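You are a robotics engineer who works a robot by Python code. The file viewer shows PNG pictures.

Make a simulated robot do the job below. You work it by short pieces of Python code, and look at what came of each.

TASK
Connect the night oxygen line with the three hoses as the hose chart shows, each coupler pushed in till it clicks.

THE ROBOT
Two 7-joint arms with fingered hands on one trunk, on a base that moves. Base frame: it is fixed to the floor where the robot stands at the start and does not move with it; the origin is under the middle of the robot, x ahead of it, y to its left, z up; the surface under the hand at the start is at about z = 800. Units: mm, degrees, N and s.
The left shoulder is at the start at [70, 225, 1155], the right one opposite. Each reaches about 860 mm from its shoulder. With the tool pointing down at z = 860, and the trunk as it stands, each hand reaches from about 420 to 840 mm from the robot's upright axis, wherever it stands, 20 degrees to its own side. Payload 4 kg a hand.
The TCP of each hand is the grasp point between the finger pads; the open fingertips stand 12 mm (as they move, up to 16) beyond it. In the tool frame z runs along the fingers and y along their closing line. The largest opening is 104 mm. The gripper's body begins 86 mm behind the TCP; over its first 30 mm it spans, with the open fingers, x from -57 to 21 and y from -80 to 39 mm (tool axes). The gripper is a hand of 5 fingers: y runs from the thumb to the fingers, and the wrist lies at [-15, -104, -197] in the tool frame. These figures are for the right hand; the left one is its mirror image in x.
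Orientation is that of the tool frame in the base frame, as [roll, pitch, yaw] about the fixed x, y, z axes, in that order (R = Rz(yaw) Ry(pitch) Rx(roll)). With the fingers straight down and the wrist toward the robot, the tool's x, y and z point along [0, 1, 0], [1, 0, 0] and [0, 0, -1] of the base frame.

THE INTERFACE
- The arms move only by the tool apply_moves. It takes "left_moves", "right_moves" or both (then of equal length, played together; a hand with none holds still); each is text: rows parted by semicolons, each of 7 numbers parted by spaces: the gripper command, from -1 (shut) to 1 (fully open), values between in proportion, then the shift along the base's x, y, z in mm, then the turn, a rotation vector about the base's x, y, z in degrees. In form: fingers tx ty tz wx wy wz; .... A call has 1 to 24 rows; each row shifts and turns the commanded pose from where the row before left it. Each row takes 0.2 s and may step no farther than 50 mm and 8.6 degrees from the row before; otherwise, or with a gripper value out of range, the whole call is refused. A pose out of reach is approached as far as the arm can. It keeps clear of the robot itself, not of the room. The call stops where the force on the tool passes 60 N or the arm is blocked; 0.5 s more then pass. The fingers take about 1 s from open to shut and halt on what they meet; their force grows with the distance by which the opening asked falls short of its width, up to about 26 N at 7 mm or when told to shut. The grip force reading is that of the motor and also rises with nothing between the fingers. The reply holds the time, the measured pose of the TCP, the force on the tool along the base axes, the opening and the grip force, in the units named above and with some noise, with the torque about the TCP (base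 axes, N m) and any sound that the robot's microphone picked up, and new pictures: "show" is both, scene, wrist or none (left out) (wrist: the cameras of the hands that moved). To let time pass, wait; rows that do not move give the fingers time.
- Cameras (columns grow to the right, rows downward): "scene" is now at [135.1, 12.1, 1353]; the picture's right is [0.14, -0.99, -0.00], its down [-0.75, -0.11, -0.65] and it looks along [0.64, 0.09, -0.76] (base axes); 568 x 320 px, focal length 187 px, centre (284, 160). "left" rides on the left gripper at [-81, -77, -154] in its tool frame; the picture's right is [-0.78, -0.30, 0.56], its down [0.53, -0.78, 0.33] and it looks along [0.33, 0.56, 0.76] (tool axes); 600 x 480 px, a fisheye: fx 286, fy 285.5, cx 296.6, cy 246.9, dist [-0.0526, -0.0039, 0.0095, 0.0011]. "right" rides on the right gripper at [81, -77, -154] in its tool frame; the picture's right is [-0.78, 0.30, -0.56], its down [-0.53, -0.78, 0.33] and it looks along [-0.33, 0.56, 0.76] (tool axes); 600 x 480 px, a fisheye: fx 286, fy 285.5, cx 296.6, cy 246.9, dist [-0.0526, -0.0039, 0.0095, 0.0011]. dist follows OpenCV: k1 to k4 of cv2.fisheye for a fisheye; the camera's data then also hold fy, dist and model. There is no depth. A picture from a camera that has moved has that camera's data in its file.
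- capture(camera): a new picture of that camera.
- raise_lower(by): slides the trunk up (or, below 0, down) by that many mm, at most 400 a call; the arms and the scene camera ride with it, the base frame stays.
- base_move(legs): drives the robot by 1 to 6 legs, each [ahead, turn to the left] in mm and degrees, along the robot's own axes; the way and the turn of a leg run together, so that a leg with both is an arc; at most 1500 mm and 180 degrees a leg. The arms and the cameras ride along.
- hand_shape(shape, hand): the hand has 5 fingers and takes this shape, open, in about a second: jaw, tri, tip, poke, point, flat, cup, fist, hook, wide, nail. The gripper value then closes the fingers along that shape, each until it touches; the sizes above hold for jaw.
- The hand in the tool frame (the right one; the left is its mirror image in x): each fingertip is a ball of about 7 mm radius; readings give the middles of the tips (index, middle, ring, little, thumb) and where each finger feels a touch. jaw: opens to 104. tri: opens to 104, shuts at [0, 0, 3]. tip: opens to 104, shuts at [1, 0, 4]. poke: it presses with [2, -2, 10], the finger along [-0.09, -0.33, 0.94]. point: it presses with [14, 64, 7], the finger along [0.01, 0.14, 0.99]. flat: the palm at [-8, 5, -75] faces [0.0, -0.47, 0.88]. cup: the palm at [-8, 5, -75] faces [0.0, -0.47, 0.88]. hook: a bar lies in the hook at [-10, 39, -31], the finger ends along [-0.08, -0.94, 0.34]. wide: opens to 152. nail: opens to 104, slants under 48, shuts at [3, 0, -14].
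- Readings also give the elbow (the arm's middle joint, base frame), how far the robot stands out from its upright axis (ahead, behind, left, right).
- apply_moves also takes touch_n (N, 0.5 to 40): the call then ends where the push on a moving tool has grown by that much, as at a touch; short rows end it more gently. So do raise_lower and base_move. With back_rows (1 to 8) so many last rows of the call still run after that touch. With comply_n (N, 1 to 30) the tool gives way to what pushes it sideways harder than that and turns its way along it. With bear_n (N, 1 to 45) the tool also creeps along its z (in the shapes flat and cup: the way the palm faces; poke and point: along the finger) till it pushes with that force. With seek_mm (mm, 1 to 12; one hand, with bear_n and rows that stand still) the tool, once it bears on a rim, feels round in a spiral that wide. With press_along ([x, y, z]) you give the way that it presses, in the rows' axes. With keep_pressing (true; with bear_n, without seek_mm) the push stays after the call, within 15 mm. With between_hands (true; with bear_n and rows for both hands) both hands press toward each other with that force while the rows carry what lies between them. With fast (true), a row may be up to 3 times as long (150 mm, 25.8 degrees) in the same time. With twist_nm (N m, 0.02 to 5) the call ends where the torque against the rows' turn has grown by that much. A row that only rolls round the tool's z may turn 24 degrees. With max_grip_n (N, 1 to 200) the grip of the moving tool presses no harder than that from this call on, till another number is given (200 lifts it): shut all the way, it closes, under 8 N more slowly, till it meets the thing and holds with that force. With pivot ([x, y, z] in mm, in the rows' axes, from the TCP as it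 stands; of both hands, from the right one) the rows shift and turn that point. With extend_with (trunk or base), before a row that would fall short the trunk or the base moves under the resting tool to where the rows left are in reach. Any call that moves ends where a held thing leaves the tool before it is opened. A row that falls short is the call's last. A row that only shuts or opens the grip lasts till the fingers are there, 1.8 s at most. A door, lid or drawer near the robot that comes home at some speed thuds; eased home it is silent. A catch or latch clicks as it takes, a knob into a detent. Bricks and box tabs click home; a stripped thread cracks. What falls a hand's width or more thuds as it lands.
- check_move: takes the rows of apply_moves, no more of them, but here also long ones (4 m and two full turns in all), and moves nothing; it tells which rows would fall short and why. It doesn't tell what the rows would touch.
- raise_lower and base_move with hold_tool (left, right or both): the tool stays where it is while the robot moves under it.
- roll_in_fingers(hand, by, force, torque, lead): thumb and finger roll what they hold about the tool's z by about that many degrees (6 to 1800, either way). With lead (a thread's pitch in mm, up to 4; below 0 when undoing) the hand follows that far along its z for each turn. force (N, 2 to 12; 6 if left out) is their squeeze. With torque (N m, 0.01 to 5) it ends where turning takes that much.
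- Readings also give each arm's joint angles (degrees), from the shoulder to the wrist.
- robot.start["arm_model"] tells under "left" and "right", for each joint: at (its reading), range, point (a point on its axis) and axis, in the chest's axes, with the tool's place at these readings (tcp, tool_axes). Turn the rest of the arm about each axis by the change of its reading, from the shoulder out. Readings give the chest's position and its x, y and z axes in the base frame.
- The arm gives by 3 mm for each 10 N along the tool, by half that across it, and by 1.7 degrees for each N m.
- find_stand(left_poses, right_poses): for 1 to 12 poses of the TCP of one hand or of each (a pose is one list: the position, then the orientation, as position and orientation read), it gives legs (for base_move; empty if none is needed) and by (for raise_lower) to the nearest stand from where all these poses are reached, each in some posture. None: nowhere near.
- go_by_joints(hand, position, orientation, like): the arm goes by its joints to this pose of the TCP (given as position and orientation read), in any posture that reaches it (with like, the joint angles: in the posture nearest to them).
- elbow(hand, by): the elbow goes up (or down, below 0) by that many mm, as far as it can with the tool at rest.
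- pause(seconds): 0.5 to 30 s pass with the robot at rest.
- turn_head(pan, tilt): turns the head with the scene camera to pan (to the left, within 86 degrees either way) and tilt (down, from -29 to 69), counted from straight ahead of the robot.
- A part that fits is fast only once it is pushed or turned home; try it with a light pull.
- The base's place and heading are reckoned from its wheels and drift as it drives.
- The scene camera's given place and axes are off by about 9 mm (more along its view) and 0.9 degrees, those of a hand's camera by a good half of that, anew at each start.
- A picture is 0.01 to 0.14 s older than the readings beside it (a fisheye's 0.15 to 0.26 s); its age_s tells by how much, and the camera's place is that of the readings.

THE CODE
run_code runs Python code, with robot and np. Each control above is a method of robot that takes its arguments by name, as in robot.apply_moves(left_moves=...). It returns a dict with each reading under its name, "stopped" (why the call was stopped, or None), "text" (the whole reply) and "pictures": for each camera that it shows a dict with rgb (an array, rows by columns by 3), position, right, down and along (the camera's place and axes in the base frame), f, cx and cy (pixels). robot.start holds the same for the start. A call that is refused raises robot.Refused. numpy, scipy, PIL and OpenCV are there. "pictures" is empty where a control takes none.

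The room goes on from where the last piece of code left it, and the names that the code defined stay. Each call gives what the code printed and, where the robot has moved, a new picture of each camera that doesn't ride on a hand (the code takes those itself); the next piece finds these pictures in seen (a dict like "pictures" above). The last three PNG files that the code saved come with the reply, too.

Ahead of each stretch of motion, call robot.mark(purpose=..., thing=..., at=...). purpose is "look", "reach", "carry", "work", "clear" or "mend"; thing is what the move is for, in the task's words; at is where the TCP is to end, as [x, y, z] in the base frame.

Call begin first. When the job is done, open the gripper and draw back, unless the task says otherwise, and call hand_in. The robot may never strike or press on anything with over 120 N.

Request:
begin()

```text
The code runs in /workdir/runs/start0.
time: 0.0
left_position: [529.6, 181.9, 1142.8]
left_orientation: [180.0, 0.0, 90.0]
left_force: [-0.1, 0.4, 0.8]
left_ft_torque: [0.03, 0.01, 0.03]
left_width: 103.6
left_finger_force: 0.0
left_shape: jaw
left_fingertips: [[-5.8, 58.4, 3.1], [11.0, 59.0, 3.8], [27.8, 59.7, 0.1], [43.0, 56.6, -19.2], [0.2, -59.1, 2.6]]
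left_joint angles: [80.8, 35.7, -41.3, 109.7, 58.7, -115.2, 50.8]
left_elbow: [346.4, 408.2, 1126.3]
right_position: [529.2, -301.7, 1171.5]
right_orientation: [-180.0, 0.0, 90.0]
right_force: [-0.4, 0.1, -0.5]
right_ft_torque: [-0.01, -0.02, 0.01]
right_width: 103.5
right_finger_force: 0.1
right_shape: jaw
right_fingertips: [[6.5, 58.6, 3.1], [-10.3, 59.0, 4.0], [-28.2, 59.0, 0.7], [-43.7, 57.3, -18.7], [-0.1, -59.4, 1.8]]
right_joint angles: [-15.8, 132.9, 29.3, 104.4, 109.8, -55.6, 37.8]
right_elbow: [149.8, -460.4, 1373.7]
trunk travel left (down, up): [-650.0, 290.0]
robot x, y, heading: [1.7, -2.2, -0.0]
stands out: [606.0, 270.0, 486.0, 541.0]
chest position: [-0.1, 0.6, 1155.1]
chest axes: [[1.0, 0.0, -0.0002], [0.0, 1.0, 0.0], [0.0002, 0.0, 1.0]]
head pan, tilt: [8.1, 49.5]
at 0 s; pictures: scene
```

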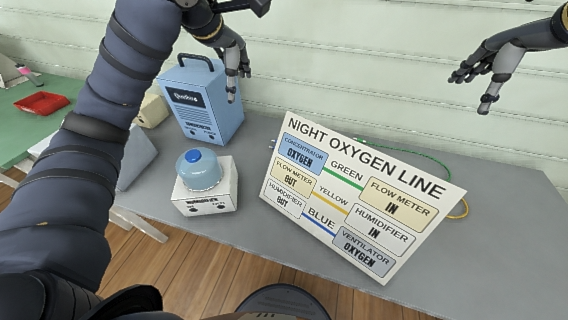

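```python
from PIL import Image
import os
print(robot.start.keys())
def save(p,name,scale=1):
    im=Image.fromarray(p['rgb'])
    if scale!=1: im=im.resize((int(im.width*scale),int(im.height*scale)),Image.LANCZOS)
    im.save(name)
P={}
for c in ['scene','left','right']:
    r=robot.capture(camera=c)
    p=r['pictures'][c]; P[c]=p
    print(c,{k:v for k,v in p.items() if k!='rgb'})
    save(p,c+'0.png',3 if c=='scene' else 2)
print(robot.start['arm_model'])
```

```text
dict_keys(['stopped', 'text', 'time', 'left_position', 'left_orientation', 'left_force', 'left_ft_torque', 'left_width', 'left_finger_force', 'left_shape', 'left_fingertips', 'left_joint angles', 'left_elbow', 'right_position', 'right_orientation', 'right_force', 'right_ft_torque', 'right_width', 'right_finger_force', 'right_shape', 'right_fingertips', 'right_joint angles', 'right_elbow', 'trunk travel left (down, up)', 'robot x, y, heading', 'stands out', 'chest position', 'chest axes', 'head pan, tilt', 'pictures', 'arm_model'])
scene {'position': array([ 135.1,   12.1, 1353. ]), 'right': array([ 1.403e-01, -9.901e-01, -1.000e-04]), 'down': array([-0.7532, -0.1067, -0.6491]), 'along': array([ 0.6427,  0.0911, -0.7607]), 'f': 186.8, 'cx': 284.0, 'cy': 160.0, 'age_s': 0.104}
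left {'position': array([ 452.8,   98.6, 1297. ]), 'right': array([-0.2961, -0.776 , -0.5568]), 'down': array([-0.7771,  0.5348, -0.332 ]), 'along': array([ 0.5553,  0.3343, -0.7615]), 'f': 286.0, 'cx': 296.6, 'cy': 246.9, 'fy': 285.5, 'dist': array([-0.0526, -0.0039,  0.0095,  0.0011]), 'model': 'fisheye', 'age_s': 0.227}
right {'position': array([ 452.5, -220.7, 1324.5]), 'right': array([ 0.2935, -0.7771,  0.5568]), 'down': array([-0.7767, -0.5334, -0.335 ]), 'along': array([ 0.5573, -0.3342, -0.7601]), 'f': 286.0, 'cx': 296.6, 'cy': 246.9, 'fy': 285.5, 'dist': array([-0.0526, -0.0039,  0.0095,  0.0011]), 'model': 'fisheye', 'age_s': 0.203}
{'left': {'at': [80.79, 35.72, -41.3, 109.7, 58.7, -115.17, 50.79], 'range': [[-66.0, 170.0], [-23.0, 147.0], [-147.0, 147.0], [2.0, 144.0], [-164.0, 164.0], [-115.0, 115.0], [-172.0, 172.0]], 'point': [[69.8, 155.0, 0.1], [69.8, 225.0, 0.1], [149.1, 282.8, -12.8], [344.3, 407.0, -29.2], [382.7, 344.8, 40.8], [425.0, 197.0, 185.0], [458.1, 197.0, 141.1]], 'axis': [[0.0, -1.0, 0.0], [0.1598, 0.0, 0.9871], [-0.8015, -0.5838, 0.1298], [0.3275, -0.61, -0.7215], [-0.2009, 0.7012, -0.684], [-0.6188, -0.6322, -0.4663], [-0.6019, 0.0001, 0.7985]], 'slides': [False, False, False, False, False, False, False], 'tcp': [529.5, 182.0, -12.2], 'tool_axes': [[0.0, 1.0, -0.0001], [1.0, 0.0, 0.0001], [0.0001, -0.0001, -1.0]]}, 'right': {'at': [-15.76, 132.87, 29.28, 104.42, 109.78, -55.58, 37.76], 'range': [[-66.0, 170.0], [-23.0, 147.0], [-147.0, 147.0], [2.0, 144.0], [-164.0, 164.0], [-115.0, 115.0], [-172.0, 172.0]], 'point': [[69.8, -155.0, 0.1], [69.8, -225.0, 0.1], [88.1, -297.5, 64.9], [149.5, -460.2, 218.3], [243.1, -422.6, 225.8], [424.7, -316.2, 213.5], [457.8, -316.3, 169.6]], 'axis': [[0.0, -1.0, 0.0], [-0.9625, 0.0, 0.2714], [0.1846, -0.7329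, 0.6548], [-0.2971, 0.5934, 0.748], [0.8613, 0.5047, -0.0583], [0.4884, -0.7908, 0.369], [0.6025, -0.0003, -0.7981]], 'slides': [False, False, False, False, False, False, False], 'tcp': [529.3, -301.3, 16.3], 'tool_axes': [[0.0005, 1.0, 0.0], [1.0, -0.0005, 0.0009], [0.0009, 0.0, -1.0]]}}
at 0 s; pictures: scene0.png, left0.png, right0.png
```

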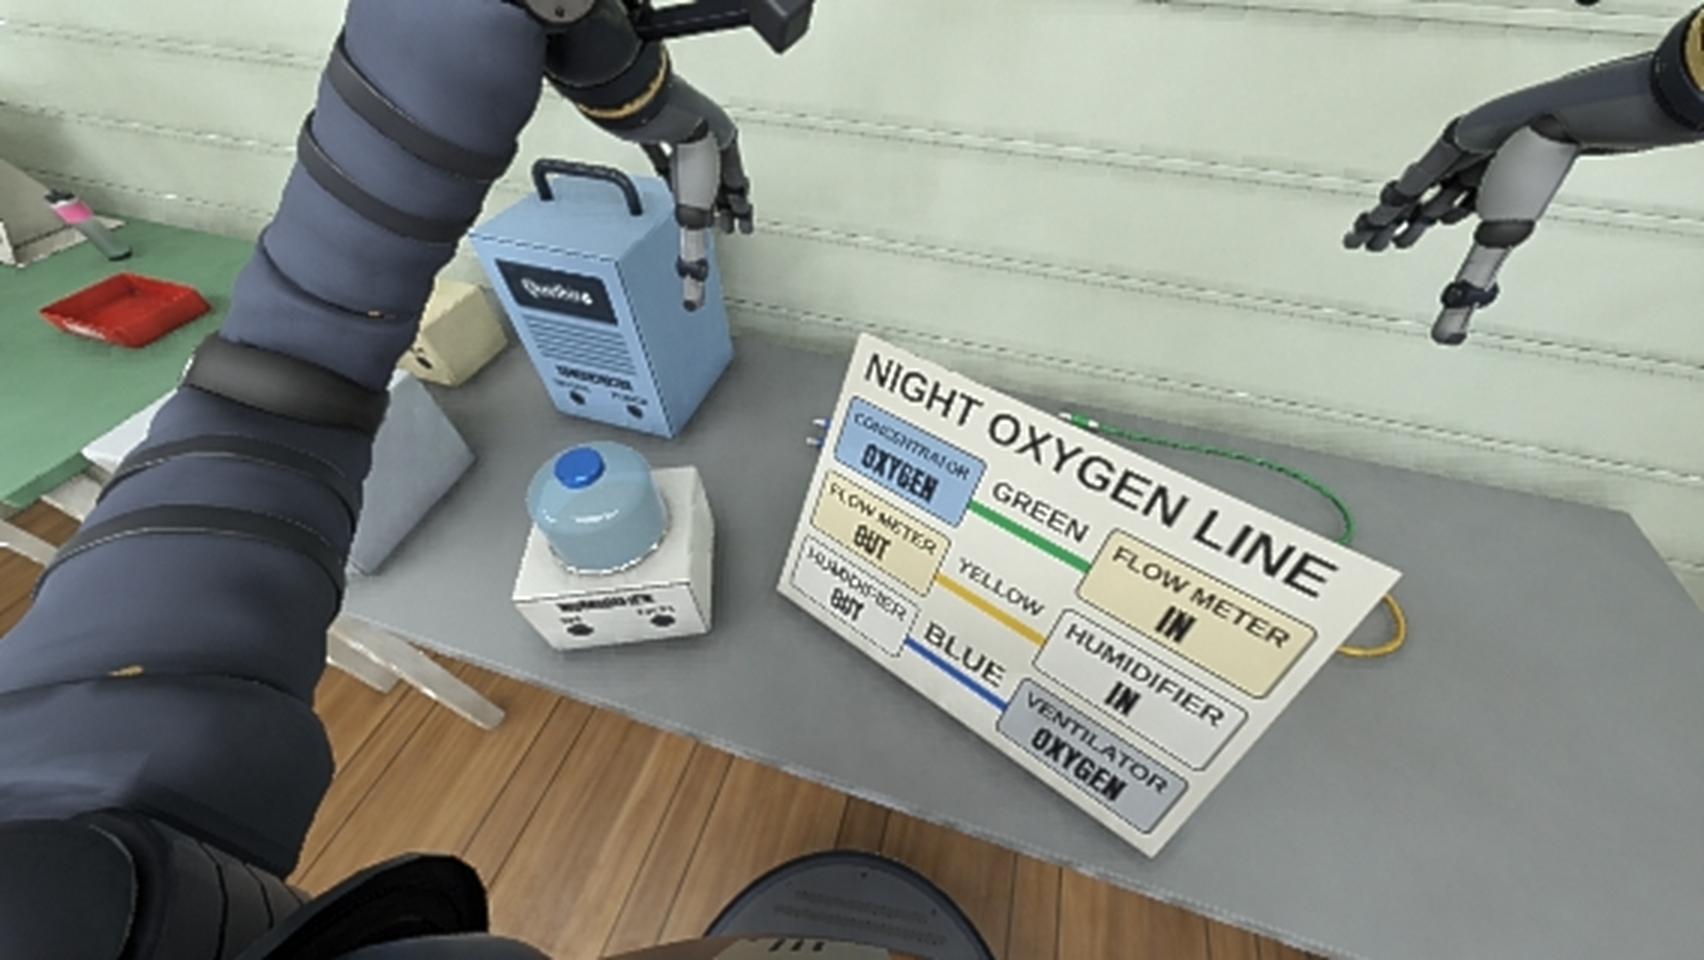

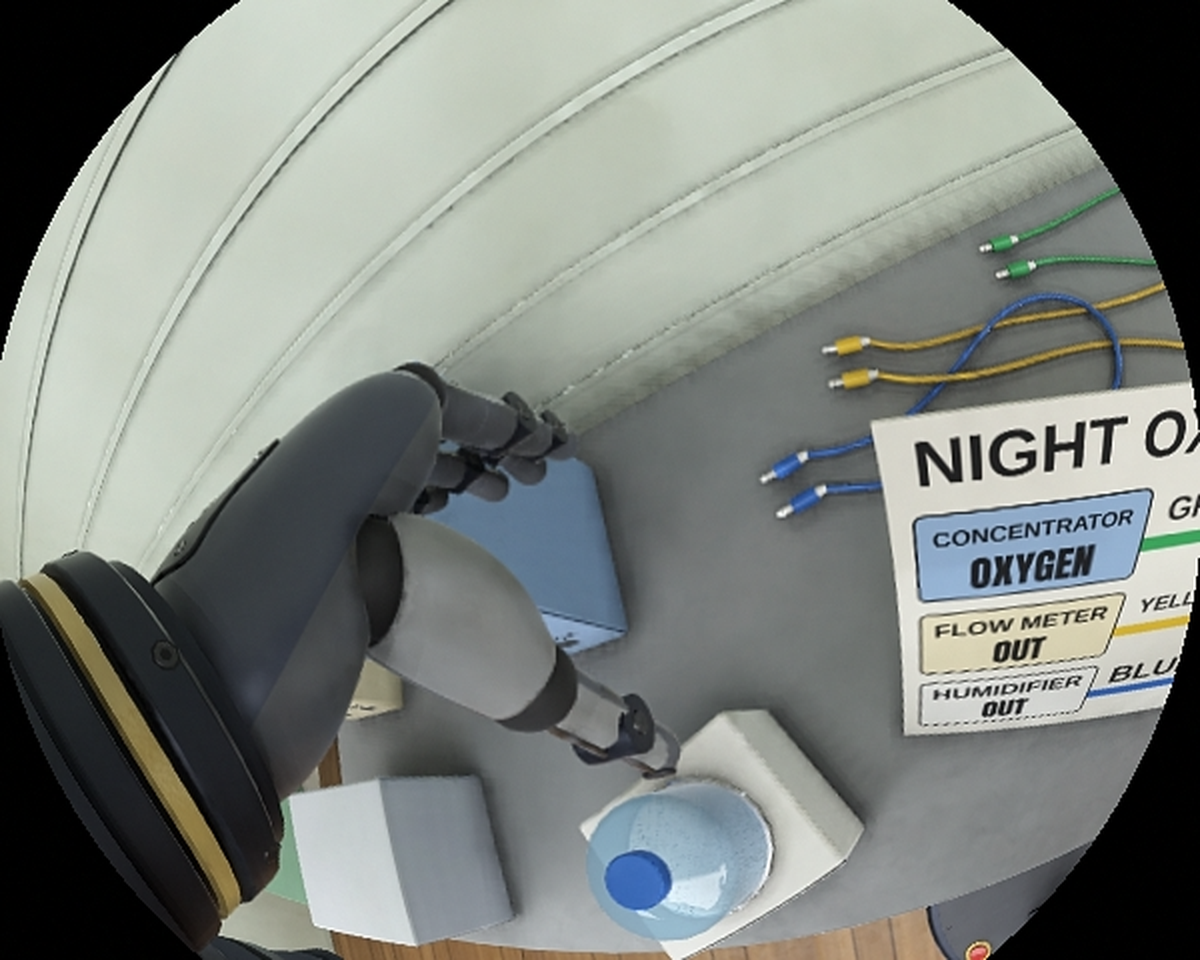

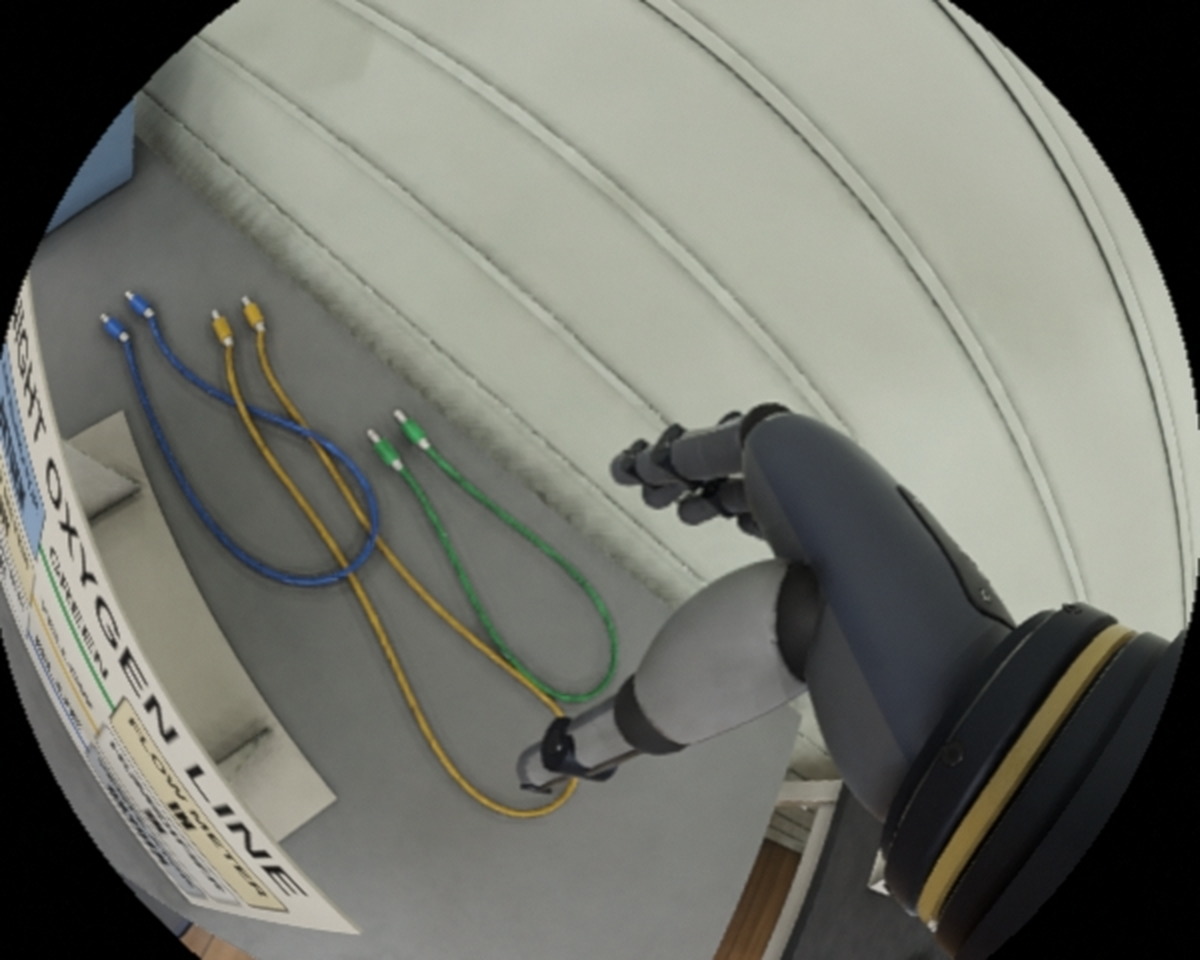

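```python
import cv2
from scipy.spatial.transform import Rotation as Rot
np.set_printoptions(precision=1,suppress=True,linewidth=150)
def ray(p,u,v):
    if p.get('model')=='fisheye':
        x=(u-p['cx'])/p['f']; y=(v-p['cy'])/p['fy']
        td=np.hypot(x,y); th=td; k=p['dist']
        for i in range(20):
            f=th*(1+k[0]*th**2+k[1]*th**4+k[2]*th**6+k[3]*th**8)-td
            df=1+3*k[0]*th**2+5*k[1]*th**4+7*k[2]*th**6+9*k[3]*th**8
            th-=f/df
        s=np.sin(th)/max(td,1e-9)
        d=np.array([x*s,y*s,np.cos(th)])
    else:
        d=np.array([(u-p['cx'])/p['f'],(v-p['cy'])/p['f'],1.0])
    w=d[0]*np.array(p['right'])+d[1]*np.array(p['down'])+d[2]*np.array(p['along'])
    return np.array(p['position'],float),w/np.linalg.norm(w)
def proj(p,X):
    X=np.atleast_2d(np.array(X,float))-np.array(p['position'])
    x=X@np.array(p['right']);y=X@np.array(p['down']);z=X@np.array(p['along'])
    if p.get('model')=='fisheye':
        r=np.hypot(x,y); th=np.arctan2(r,z); k=p['dist']
        td=th*(1+k[0]*th**2+k[1]*th**4+k[2]*th**6+k[3]*th**8)
        s=td/np.maximum(r,1e-9)
        return np.stack([p['cx']+p['f']*x*s,p['cy']+p['fy']*y*s],1)
    return np.stack([p['cx']+p['f']*x/z,p['cy']+p['f']*y/z],1)
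def onz(p,u,v,z=800):
    o,d=ray(p,u,v); return o+d*(z-o[2])/d[2]
def tri(obs):
    A=np.zeros((3,3));b=np.zeros(3);rs=[]
    for p,u,v in obs:
        o,d=ray(p,u,v);M=np.eye(3)-np.outer(d,d);A+=M;b+=M@o;rs.append((o,d))
    X=np.linalg.solve(A,b)
    return X,[round(float(np.linalg.norm(np.cross(X-o,d))),1) for o,d in rs]
def ortho(p,x0,x1,y0,y1,z=800,res=1.0):
    xs=np.arange(x1,x0,-res);ys=np.arange(y1,y0,-res)
    XX,YY=np.meshgrid(xs,ys,indexing='ij')
    pts=np.stack([XX.ravel(),YY.ravel(),np.full(XX.size,z)],1)
    uv=proj(p,pts).astype(np.float32)
    behind=((pts-np.array(p['position']))@np.array(p['along']))<(0 if p.get('model')!='fisheye' else -1e9)
    uv[behind]=-100
    im=cv2.remap(p['rgb'],uv[:,0].reshape(XX.shape),uv[:,1].reshape(XX.shape),cv2.INTER_CUBIC)
    return im,(x1,y1,res)
def grid(im,info,step=100):
    x1,y1,res=info; im=im.copy()
    H,W=im.shape[:2]
    for x in range(int(np.ceil((x1-H*res)/step))*step,int(x1)+1,step):
        r=int((x1-x)/res); cv2.line(im,(0,r),(W,r),(255,0,0),1); cv2.putText(im,str(x),(2,r-2),0,0.45,(255,255,0),1)
    for y in range(int(np.ceil((y1-W*res)/step))*step,int(y1)+1,step):
        c=int((y1-y)/res); cv2.line(im,(c,0),(c,H),(255,0,0),1); cv2.putText(im,str(y),(c+2,12),0,0.45,(255,255,0),1)
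    return im
for c in P:
    im,info=ortho(P[c],100,1100,-800,1100,800,1.25)
    Image.fromarray(grid(im,info)).save('o_'+c+'.png')
L,Rr,S=P['left'],P['right'],P['scene']
for n,a,b in [('g1',(998,244),(411,430)),('g2',(1015,270),(386,451)),('y1',(848,346),(253,315)),('y2',(855,379),(222,330)),('b1',(787,467),(140,306)),('b2',(803,501),(116,329))]:
    print(n,tri([(L,a[0]/2,a[1]/2),(Rr,b[0]/2,b[1]/2)]))
```

```text
g1 (array([ 762.2, -227.4,  823.2]), [4.6, 4.6])
g2 (array([ 726.9, -217.5,  820.2]), [4.1, 4.1])
y1 (array([769.6,  -6.4, 818.5]), [3.6, 3.6])
y2 (array([734.5,   9.8, 816.6]), [3.9, 3.9])
b1 (array([699.7, 115. , 813.3]), [3.3, 3.3])
b2 (array([662.8, 118.7, 810.2]), [3.1, 3.1])
at 0 s; pictures: o_scene.png, o_left.png, o_right.png
```

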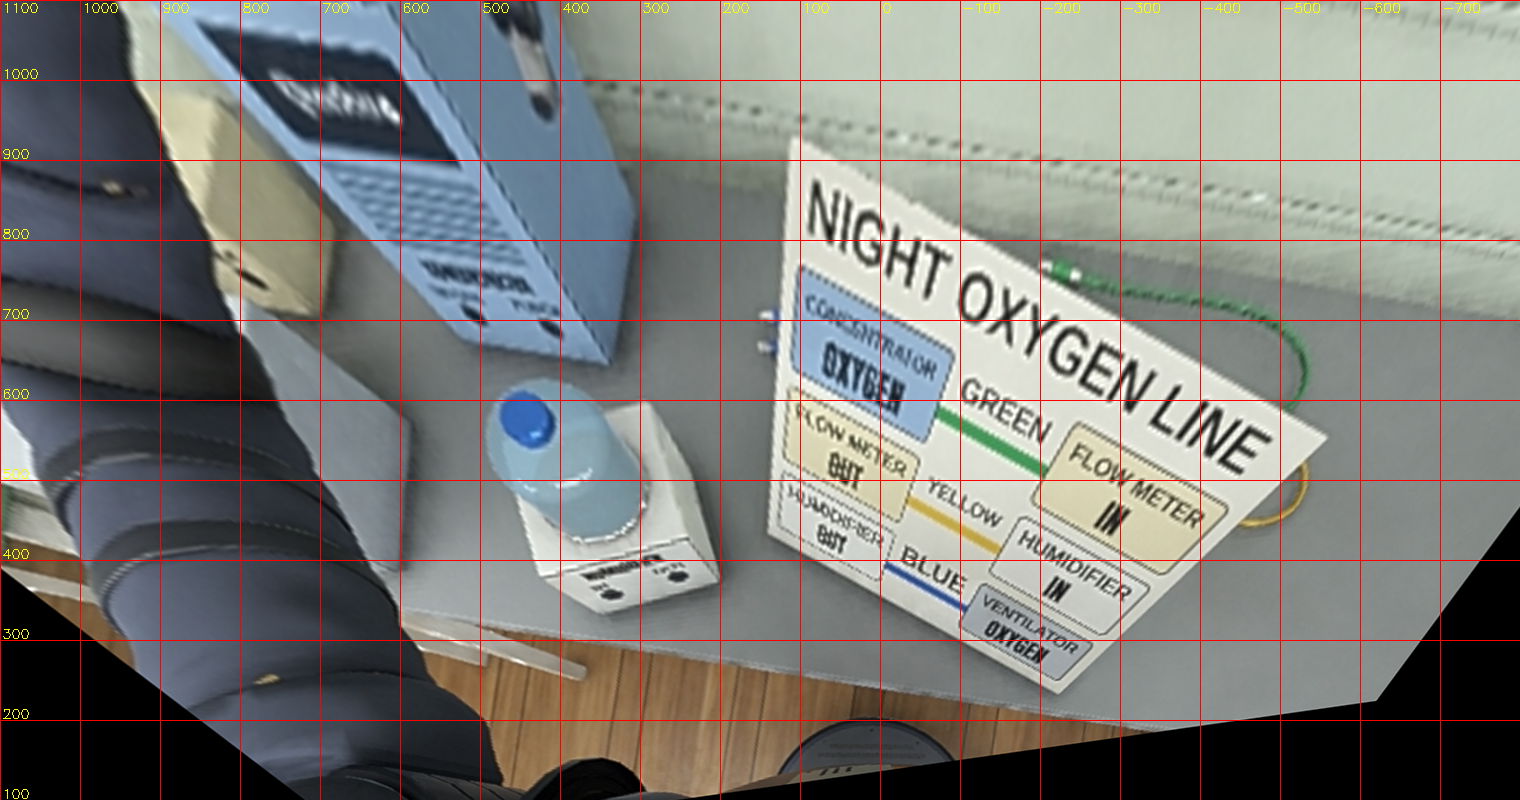

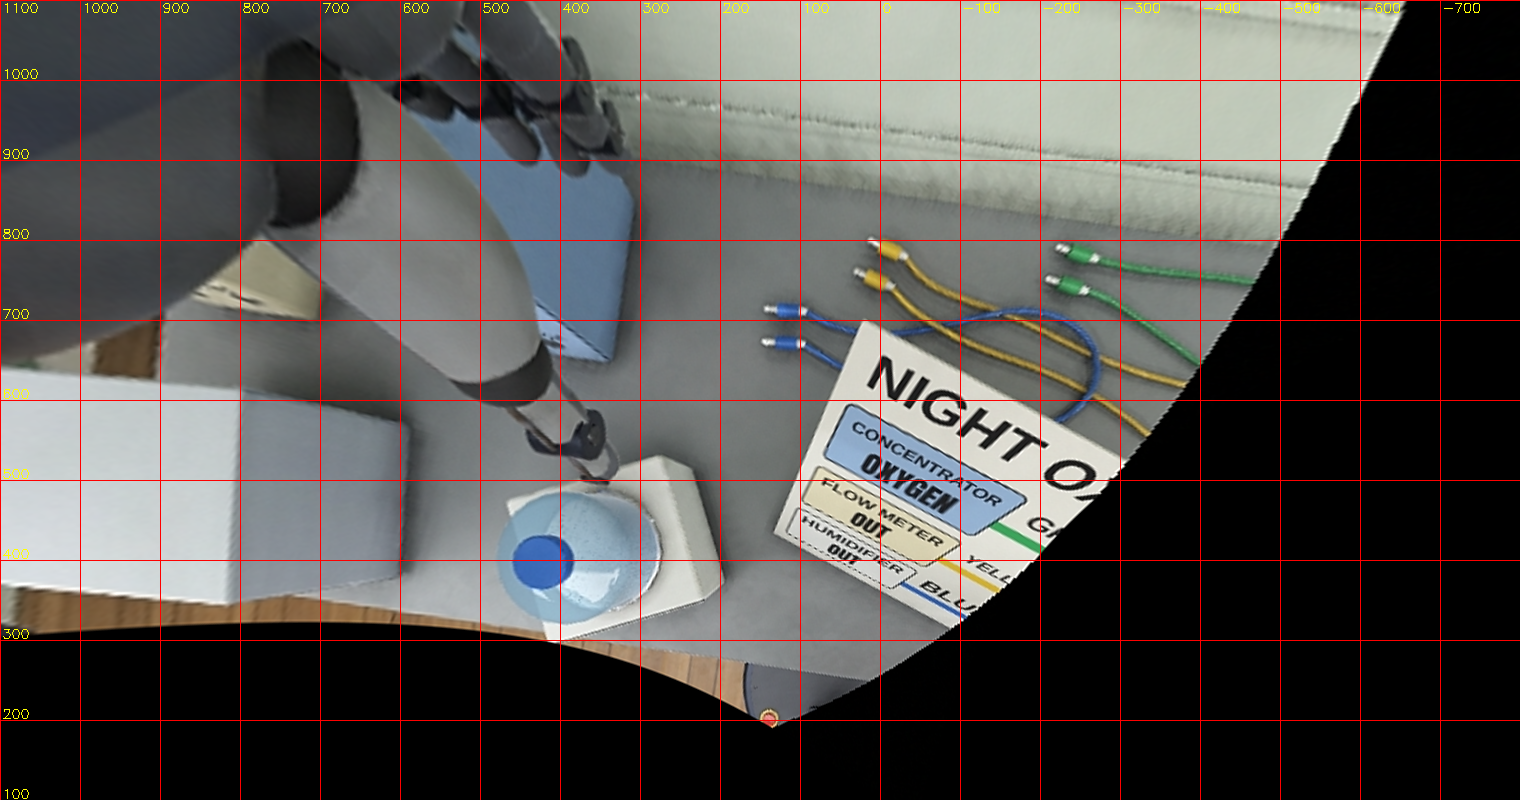

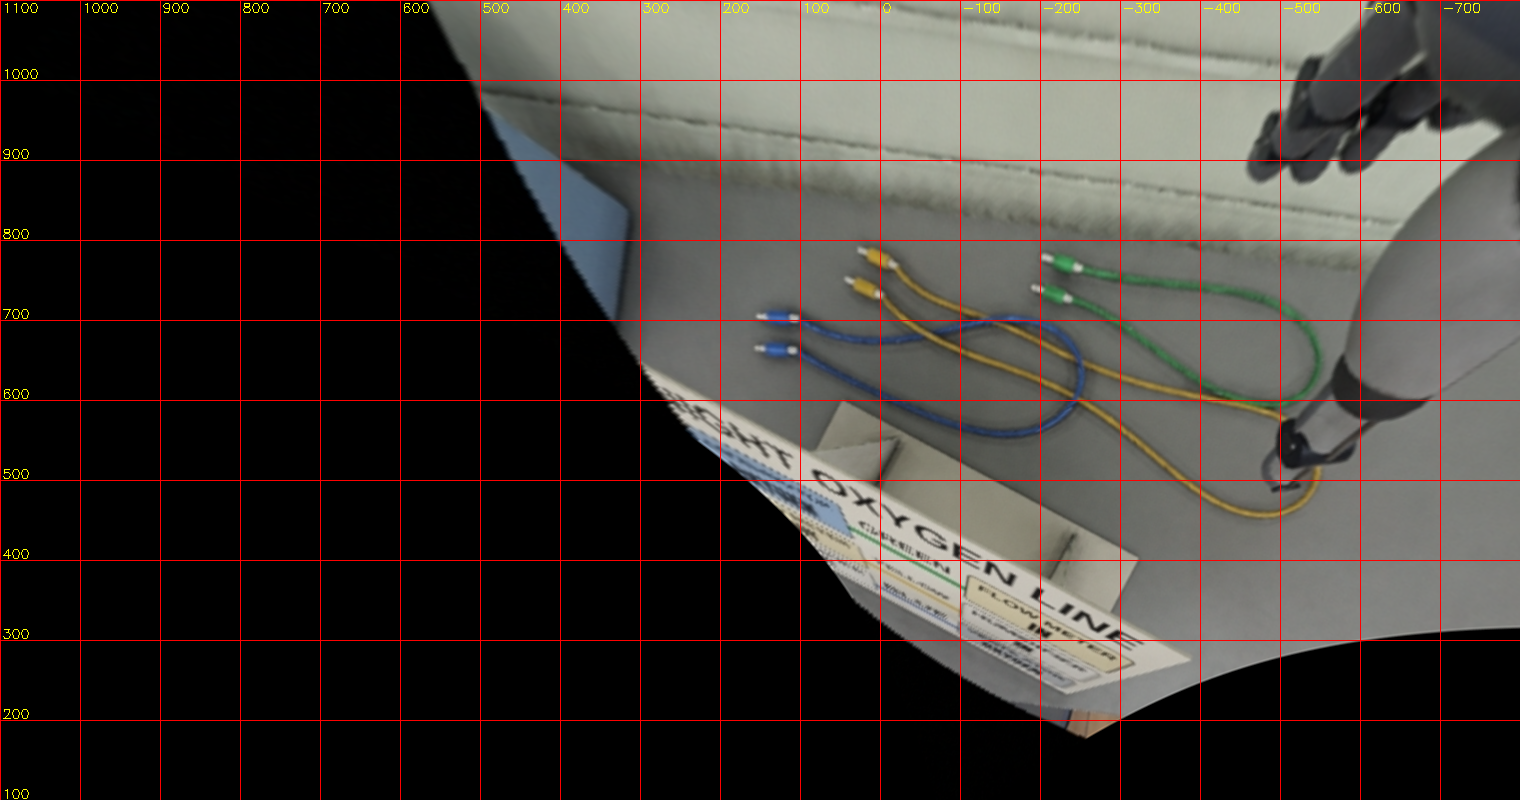

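```python
robot.mark(purpose="look",thing="ports of the ventilator and the flow meter",at=[529.6,181.9,1142.8])
r=robot.elbow(hand='left',by=260)
print(r['text'])
r=robot.turn_head(pan=48,tilt=38)
print(r['text'])
S1=r['pictures']['scene']
save(S1,'s1.png',3)
```

```text
time: 2.7
left_position: [529.8, 181.9, 1142.6]
left_orientation: [180.0, 0.0, 90.0]
left_force: [0.9, -0.1, 1.3]
left_ft_torque: [0.0, -0.01, 0.0]
left_width: 103.6
left_finger_force: 0.0
left_shape: jaw
left_fingertips: [[-5.8, 58.4, 3.1], [11.0, 59.0, 3.8], [27.8, 59.7, 0.1], [43.0, 56.6, -19.2], [0.2, -59.1, 2.6]]
left_joint angles: [152.6, 37.1, -136.3, 109.6, 101.6, -55.9, 60.6]
left_elbow: [209.2, 413.1, 1387.1]
right_position: [529.5, -301.8, 1171.2]
right_orientation: [-180.0, 0.0, 90.0]
right_force: [0.7, 0.2, 0.6]
right_ft_torque: [0.01, 0.01, -0.01]
right_width: 103.5
right_finger_force: 0.1
right_shape: jaw
right_fingertips: [[6.5, 58.6, 3.1], [-10.3, 59.0, 4.0], [-28.2, 59.0, 0.7], [-43.7, 57.3, -18.7], [-0.1, -59.4, 1.8]]
right_joint angles: [-15.6, 133.2, 28.9, 104.4, 110.1, -55.3, 37.6]
right_elbow: [148.1, -458.1, 1376.6]
trunk travel left (down, up): [-650.0, 290.0]
robot x, y, heading: [1.7, -2.2, -0.0]
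stands out: [606.0, 270.0, 492.0, 540.0]
chest position: [-0.0, 0.6, 1155.0]
chest axes: [[1.0, 0.0, -0.0003], [0.0, 1.0, 0.0], [0.0003, 0.0, 1.0]]
head pan, tilt: [8.1, 49.5]
time: 4.2
left_position: [529.7, 181.9, 1142.6]
left_orientation: [180.0, 0.0, 90.0]
left_force: [0.5, 0.3, 0.1]
left_ft_torque: [0.01, 0.02, 0.02]
left_width: 103.6
left_finger_force: 0.0
left_shape: jaw
left_fingertips: [[-5.8, 58.4, 3.1], [11.0, 59.0, 3.8], [27.8, 59.7, 0.1], [43.0, 56.6, -19.2], [0.2, -59.1, 2.6]]
left_joint angles: [152.5, 37.2, -136.2, 109.7, 101.5, -56.0, 60.7]
left_elbow: [209.2, 413.1, 1387.1]
right_position: [529.4, -301.8, 1171.3]
right_orientation: [-180.0, 0.0, 90.0]
right_force: [-0.2, 0.7, -0.1]
right_ft_torque: [0.02, -0.01, -0.01]
right_width: 103.5
right_finger_force: 0.1
right_shape: jaw
right_fingertips: [[6.5, 58.6, 3.1], [-10.3, 59.0, 4.0], [-28.2, 59.0, 0.7], [-43.7, 57.3, -18.7], [-0.1, -59.4, 1.8]]
right_joint angles: [-15.6, 133.2, 28.9, 104.4, 110.1, -55.3, 37.6]
right_elbow: [148.1, -458.1, 1376.6]
trunk travel left (down, up): [-650.0, 290.0]
robot x, y, heading: [1.7, -2.2, -0.0]
stands out: [606.0, 270.0, 492.0, 540.0]
chest position: [-0.2, 0.6, 1155.0]
chest axes: [[1.0, 0.0, -0.0001], [0.0, 1.0, 0.0001], [0.0001, -0.0001, 1.0]]
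head pan, tilt: [48.0, 38.1]
at 4 s; pictures: scene, s1.png
```

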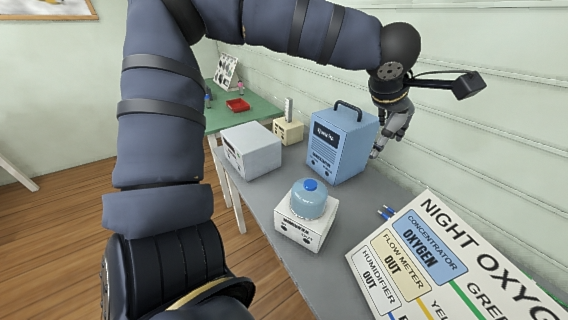

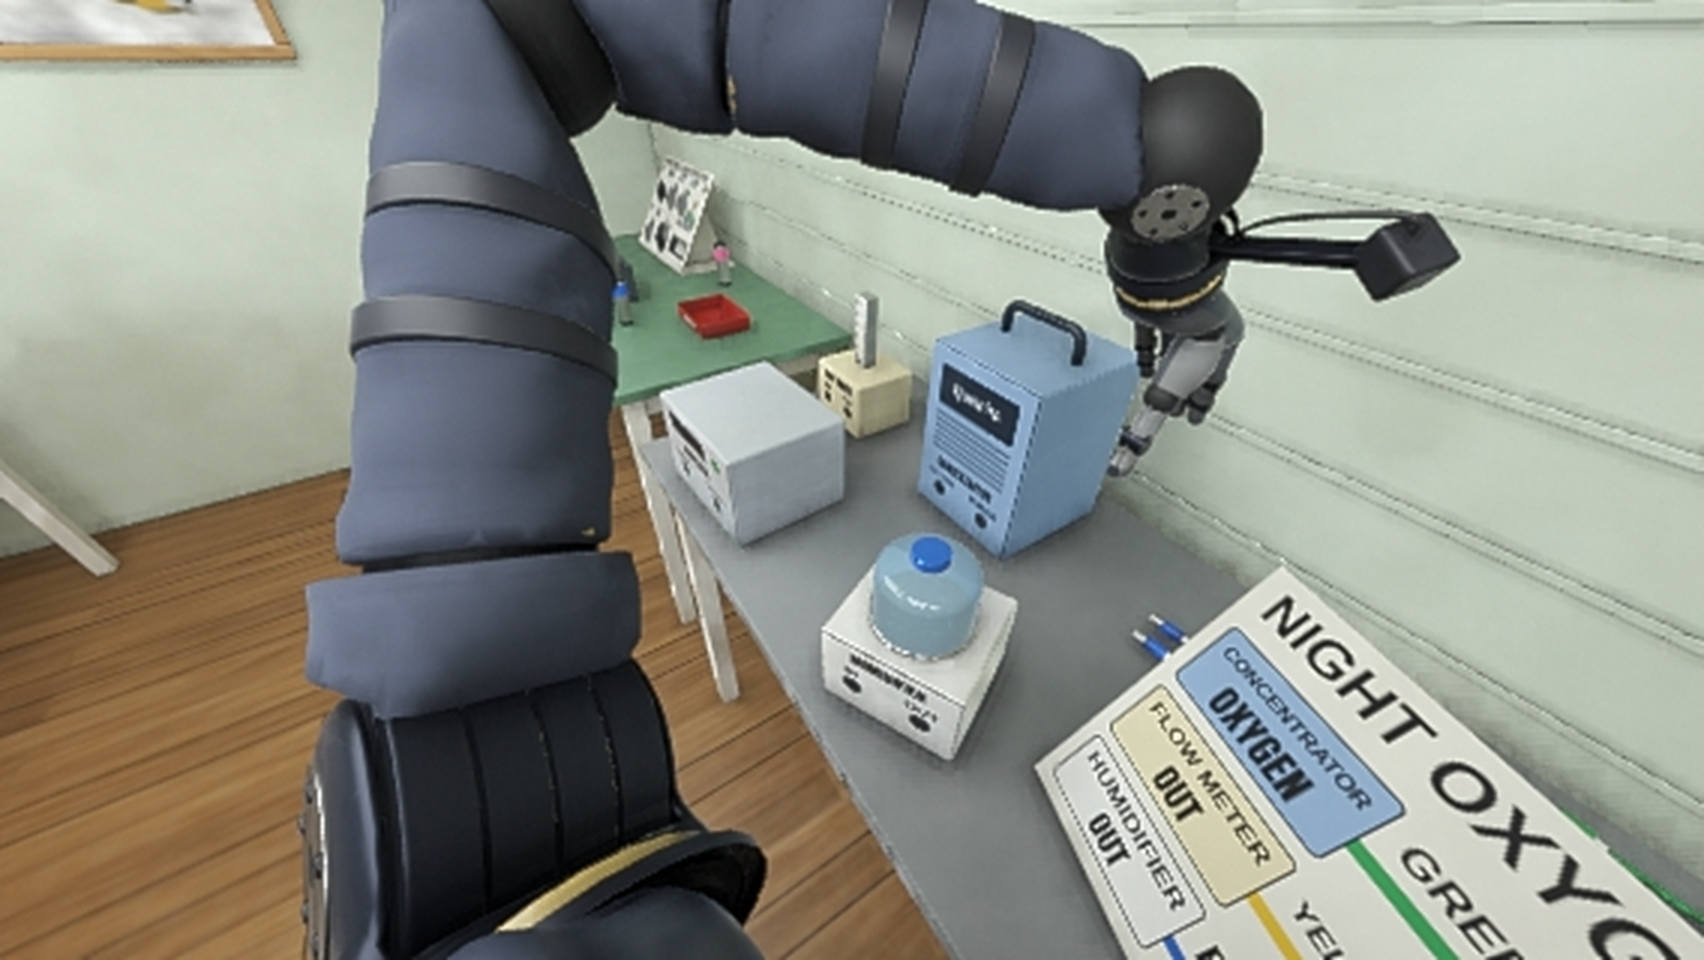

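```python
def cap(c,n=4):
    ps=[robot.capture(camera=c)['pictures'][c] for i in range(n)]
    p=dict(ps[-1]); p['rgb']=np.clip(np.mean([q['rgb'].astype(float) for q in ps],0)+0.5,0,255).astype(np.uint8)
    for k in ['position','right','down','along']: p[k]=np.mean([q[k] for q in ps],0)
    return p
def crop(p,u0,v0,u1,v1,s,name,pts=None,step=10,gamma=1.0):
    # pixel-centre coordinates: ticks are labelled in source pixels
    im=p['rgb'][v0:v1,u0:u1]
    if gamma!=1: im=(255*(im/255.)**gamma).astype(np.uint8)
    im=cv2.resize(im,None,fx=s,fy=s,interpolation=cv2.INTER_CUBIC)
    im=np.ascontiguousarray(im)
    for u in range((u0//step+1)*step,u1,step):
        x=int((u-u0+0.5)*s); cv2.line(im,(x,0),(x,8),(255,0,0),1); cv2.putText(im,str(u),(x-12,20),0,0.4,(255,0,0),1)
    for v in range((v0//step+1)*step,v1,step):
        y=int((v-v0+0.5)*s); cv2.line(im,(0,y),(8,y),(255,0,0),1); cv2.putText(im,str(v),(10,y+4),0,0.4,(255,0,0),1)
    if pts is not None:
        for q in proj(p,pts):
            cv2.circle(im,(int((q[0]-u0+0.5)*s),int((q[1]-v0+0.5)*s)),3,(255,0,255),-1)
    Image.fromarray(im).save(name)
    return lambda x,y:(u0+x/s-0.5,v0+y/s-0.5)
S1=cap('scene',6)
cA=crop(S1,205,90,385,260,8,'a.png')
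cB=crop(P['scene'],105,45,255,225,7,'b.png')
```

```text
at 4 s; pictures: a.png, b.png
```

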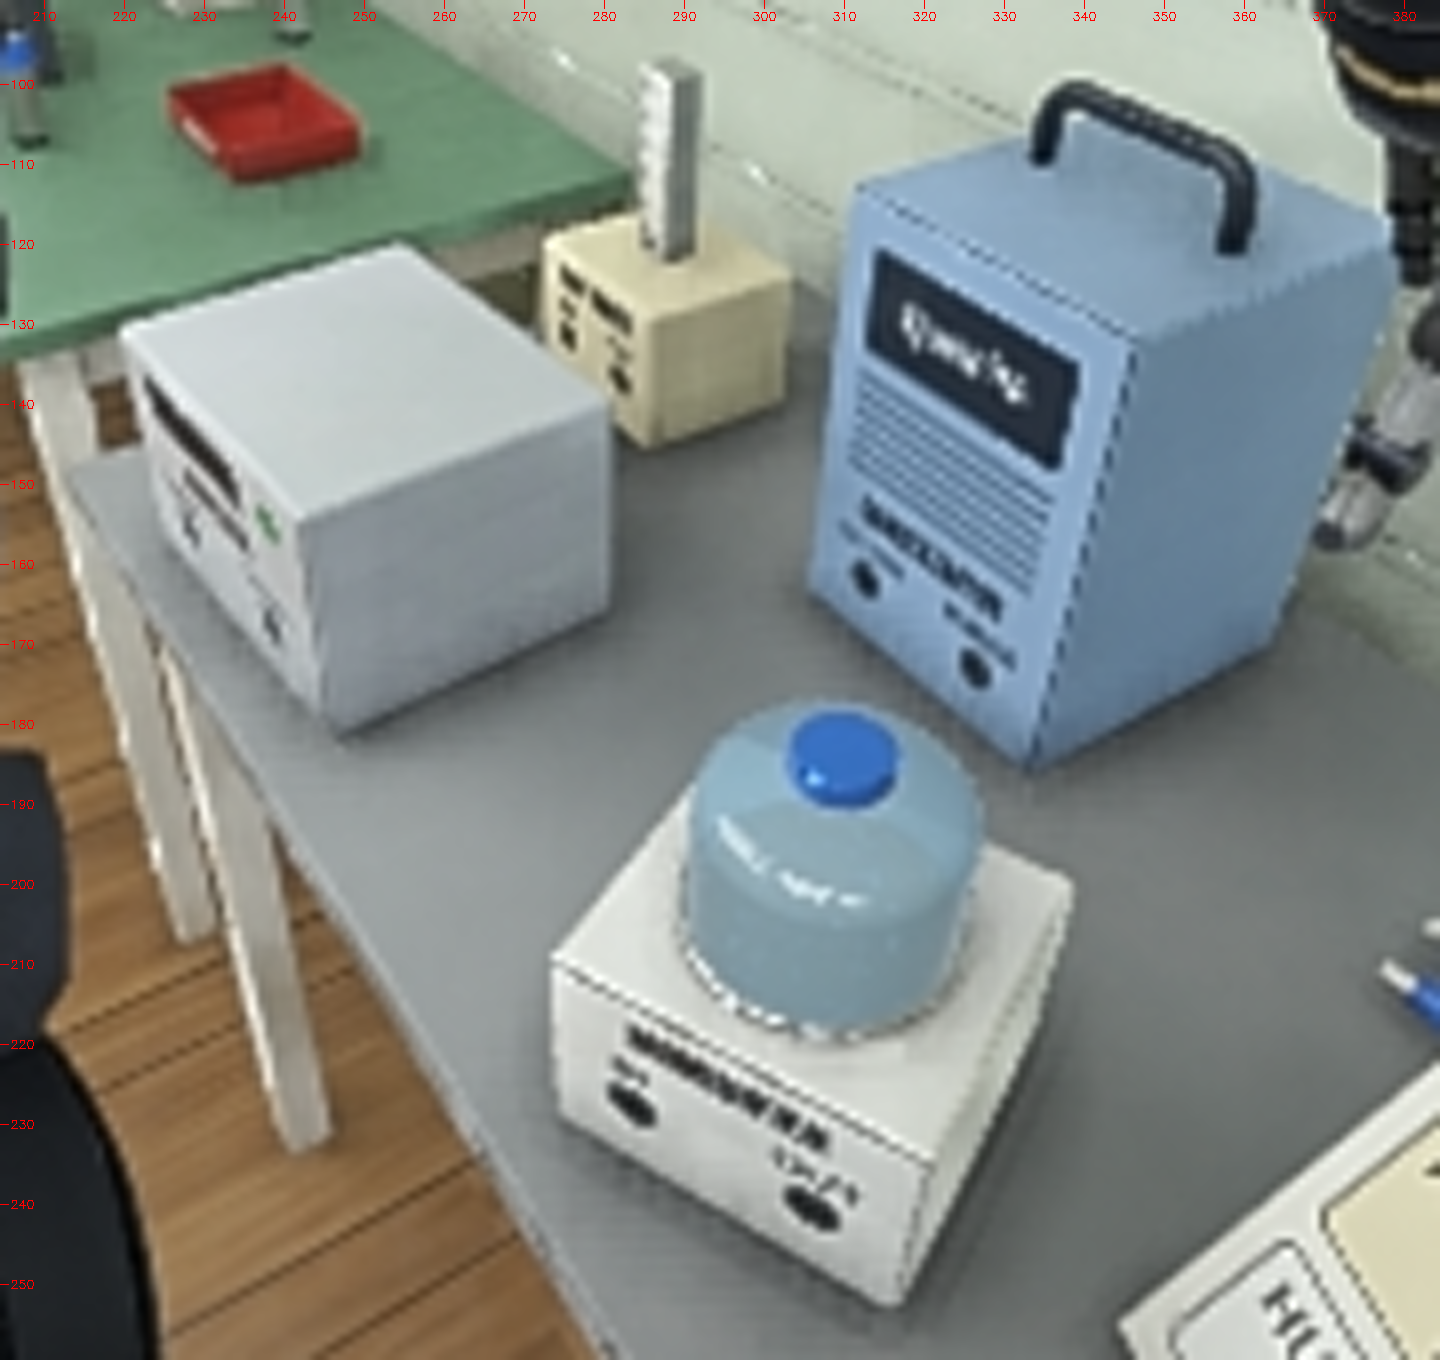

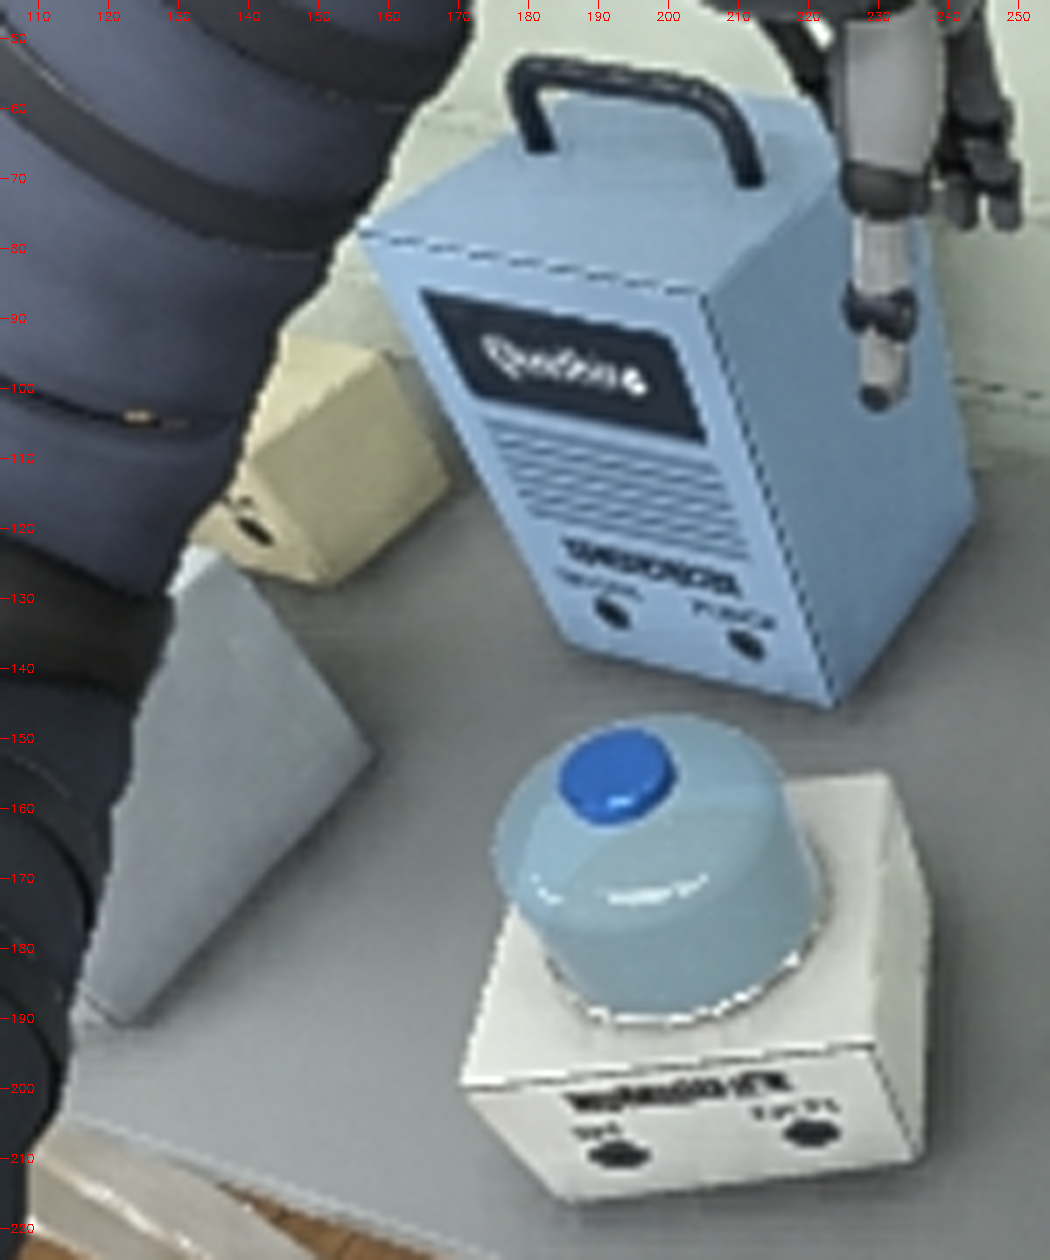

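```python
def onplane(p,u,v,P0,n):
    o,d=ray(p,u,v); n=np.array(n,float); return o+d*((np.array(P0)-o)@n)/(d@n)
def height(p,uv,xy):
    o,d=ray(p,*uv); t=((np.array(xy[:2])-o[:2])@d[:2])/(d[:2]@d[:2]); return (o+d*t)
Z=800
def face(p,c,name,bl,br,tr,ports,back=None,tl=None):
    BR=onz(p,*c(*br),Z); T=height(p,c(*tr),BR)
    BL=onz(p,*c(*bl),Z) if bl else onz(p,*c(*tl),T[2])
    d=BL-BR; d[2]=0; w=np.linalg.norm(d); d/=w; n=np.array([d[1],-d[0],0])
    print(name,'BR',BR,'BL',BL,'top',T,'w',round(w),'yaw in',np.degrees(np.arctan2(n[1],n[0])).round(1))
    if tl: print('   TL',onz(p,*c(*tl),T[2]))
    if back:
        B=onz(p,*c(*back),Z); print('   back',B,np.linalg.norm(B-BR).round(),np.degrees(np.arctan2(*(B-BR)[[1,0]])).round(1))
    for q in ports: print('   port',onplane(p,*c(*q),BR,n))
face(S1,cA,'conc',(808,590),(1030,772),(1138,345),[(866,580),(975,668)],(1270,645),(855,187))
face(S1,cA,'hum',(560,1115),(893,1310),(928,1163),[(632,1103),(811,1207)],None,(553,958))
face(S1,cA,'vent',None,(335,740),(298,522),[(192,530),(271,625)],(612,608),(120,330))
face(S1,cA,'flow',None,(648,450),(648,318),[(568,335),(621,380)],(787,400),(542,242))
face(P['scene'],cB,'conc',(568,642),(833,708),(705,295),[(612,613),(747,645)],(975,515),(358,235))
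face(P['scene'],cB,'hum',(568,1202),(922,1162),(873,1045),[(620,1155),(811,1133)],None,(460,1087))
print('table edge',[onz(S1,*cA(*q)) for q in [(70,468),(610,1355)]])
print('tube top',height(S1,cA(670,62),onz(S1,*cA(670,252),890)))
print('hum cap',tri([(S1,*cA(843,752)),(L,637/2,880/2)]))
print('conc handle',height(S1,cA(1240,150),onz(S1,*cA(1232,248),1065)))
print('chart corners',tri([(P['scene'],862/3,333/3),(L,871/2,421/2)]),tri([(P['scene'],1402/3,573/3),(Rr,358/2,934/2)]))
```

```text
conc BR [637.9 343.  800. ] BL [663.  524.9 800. ] top [ 639.5  339.8 1056.8] w 184 yaw in -7.9
   TL [ 671.1  524.9 1056.8]
   back [824.8 311.1 800. ] 190.0 -9.7
   port [656.5 477.8 839.3]
   port [644.5 390.7 837.5]
hum BR [368.4 208.2 800. ] BL [326.8 355.2 800. ] top [368.8 207.5 903.5] w 153 yaw in 15.8
   TL [328.4 356.2 903.5]
   port [336.6 320.6 839.5]
   port [358.1 244.5 837.9]
vent BR [379.1 607.9 800. ] BL [403.2 837.2 945.9] top [379.5 607.7 945.9] w 231 yaw in -6.0
   TL [403.2 837.2 945.9]
   back [563.4 591.6 800. ] 185.0 -5.1
   port [397.7 784.8 833.7]
   port [386.2 675.3 834.7]
flow BR [693.7 702.6 800. ] BL [711.9 833.8 902. ] top [693.4 702.9 902. ] w 132 yaw in -7.9
   TL [711.9 833.8 902. ]
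   back [811.8 683.4 800. ] 120.0 -9.2
   port [707.6 802.8 842.4]
   port [698.3 735.3 839.2]
conc BR [644.8 338.8 800. ] BL [677.3 522.7 800. ] top [ 648.2  333.4 1057.9] w 187 yaw in -10.0
   TL [ 678.7  519.5 1057.9]
   back [837.9 307.2 800. ] 196.0 -9.3
   port [668.9 475.  836.8]
   port [652.8 384.1 837.3]
hum BR [373.3 198.5 800. ] BL [333.  347.8 800. ] top [373.8 197.9 902.6] w 155 yaw in 15.1
   TL [333.9 348.5 902.6]
   port [342.3 313.3 837.4]
   port [363.  236.6 838.1]
table edge [array([388.9, 947.7, 800. ]), array([277.9, 267.5, 800. ])]
tube top [ 783.5  781.2 1026. ]
hum cap (array([419. , 298.7, 992.7]), [2.4, 2.4])
conc handle [ 730.7  360.6 1110.4]
chart corners (array([ 576.4,   62. , 1045.6]), [3.4, 3.4]) (array([ 361.9, -304.1, 1051.5]), [3.7, 3.7])
at 4 s; pictures: none, as the robot has not moved
```

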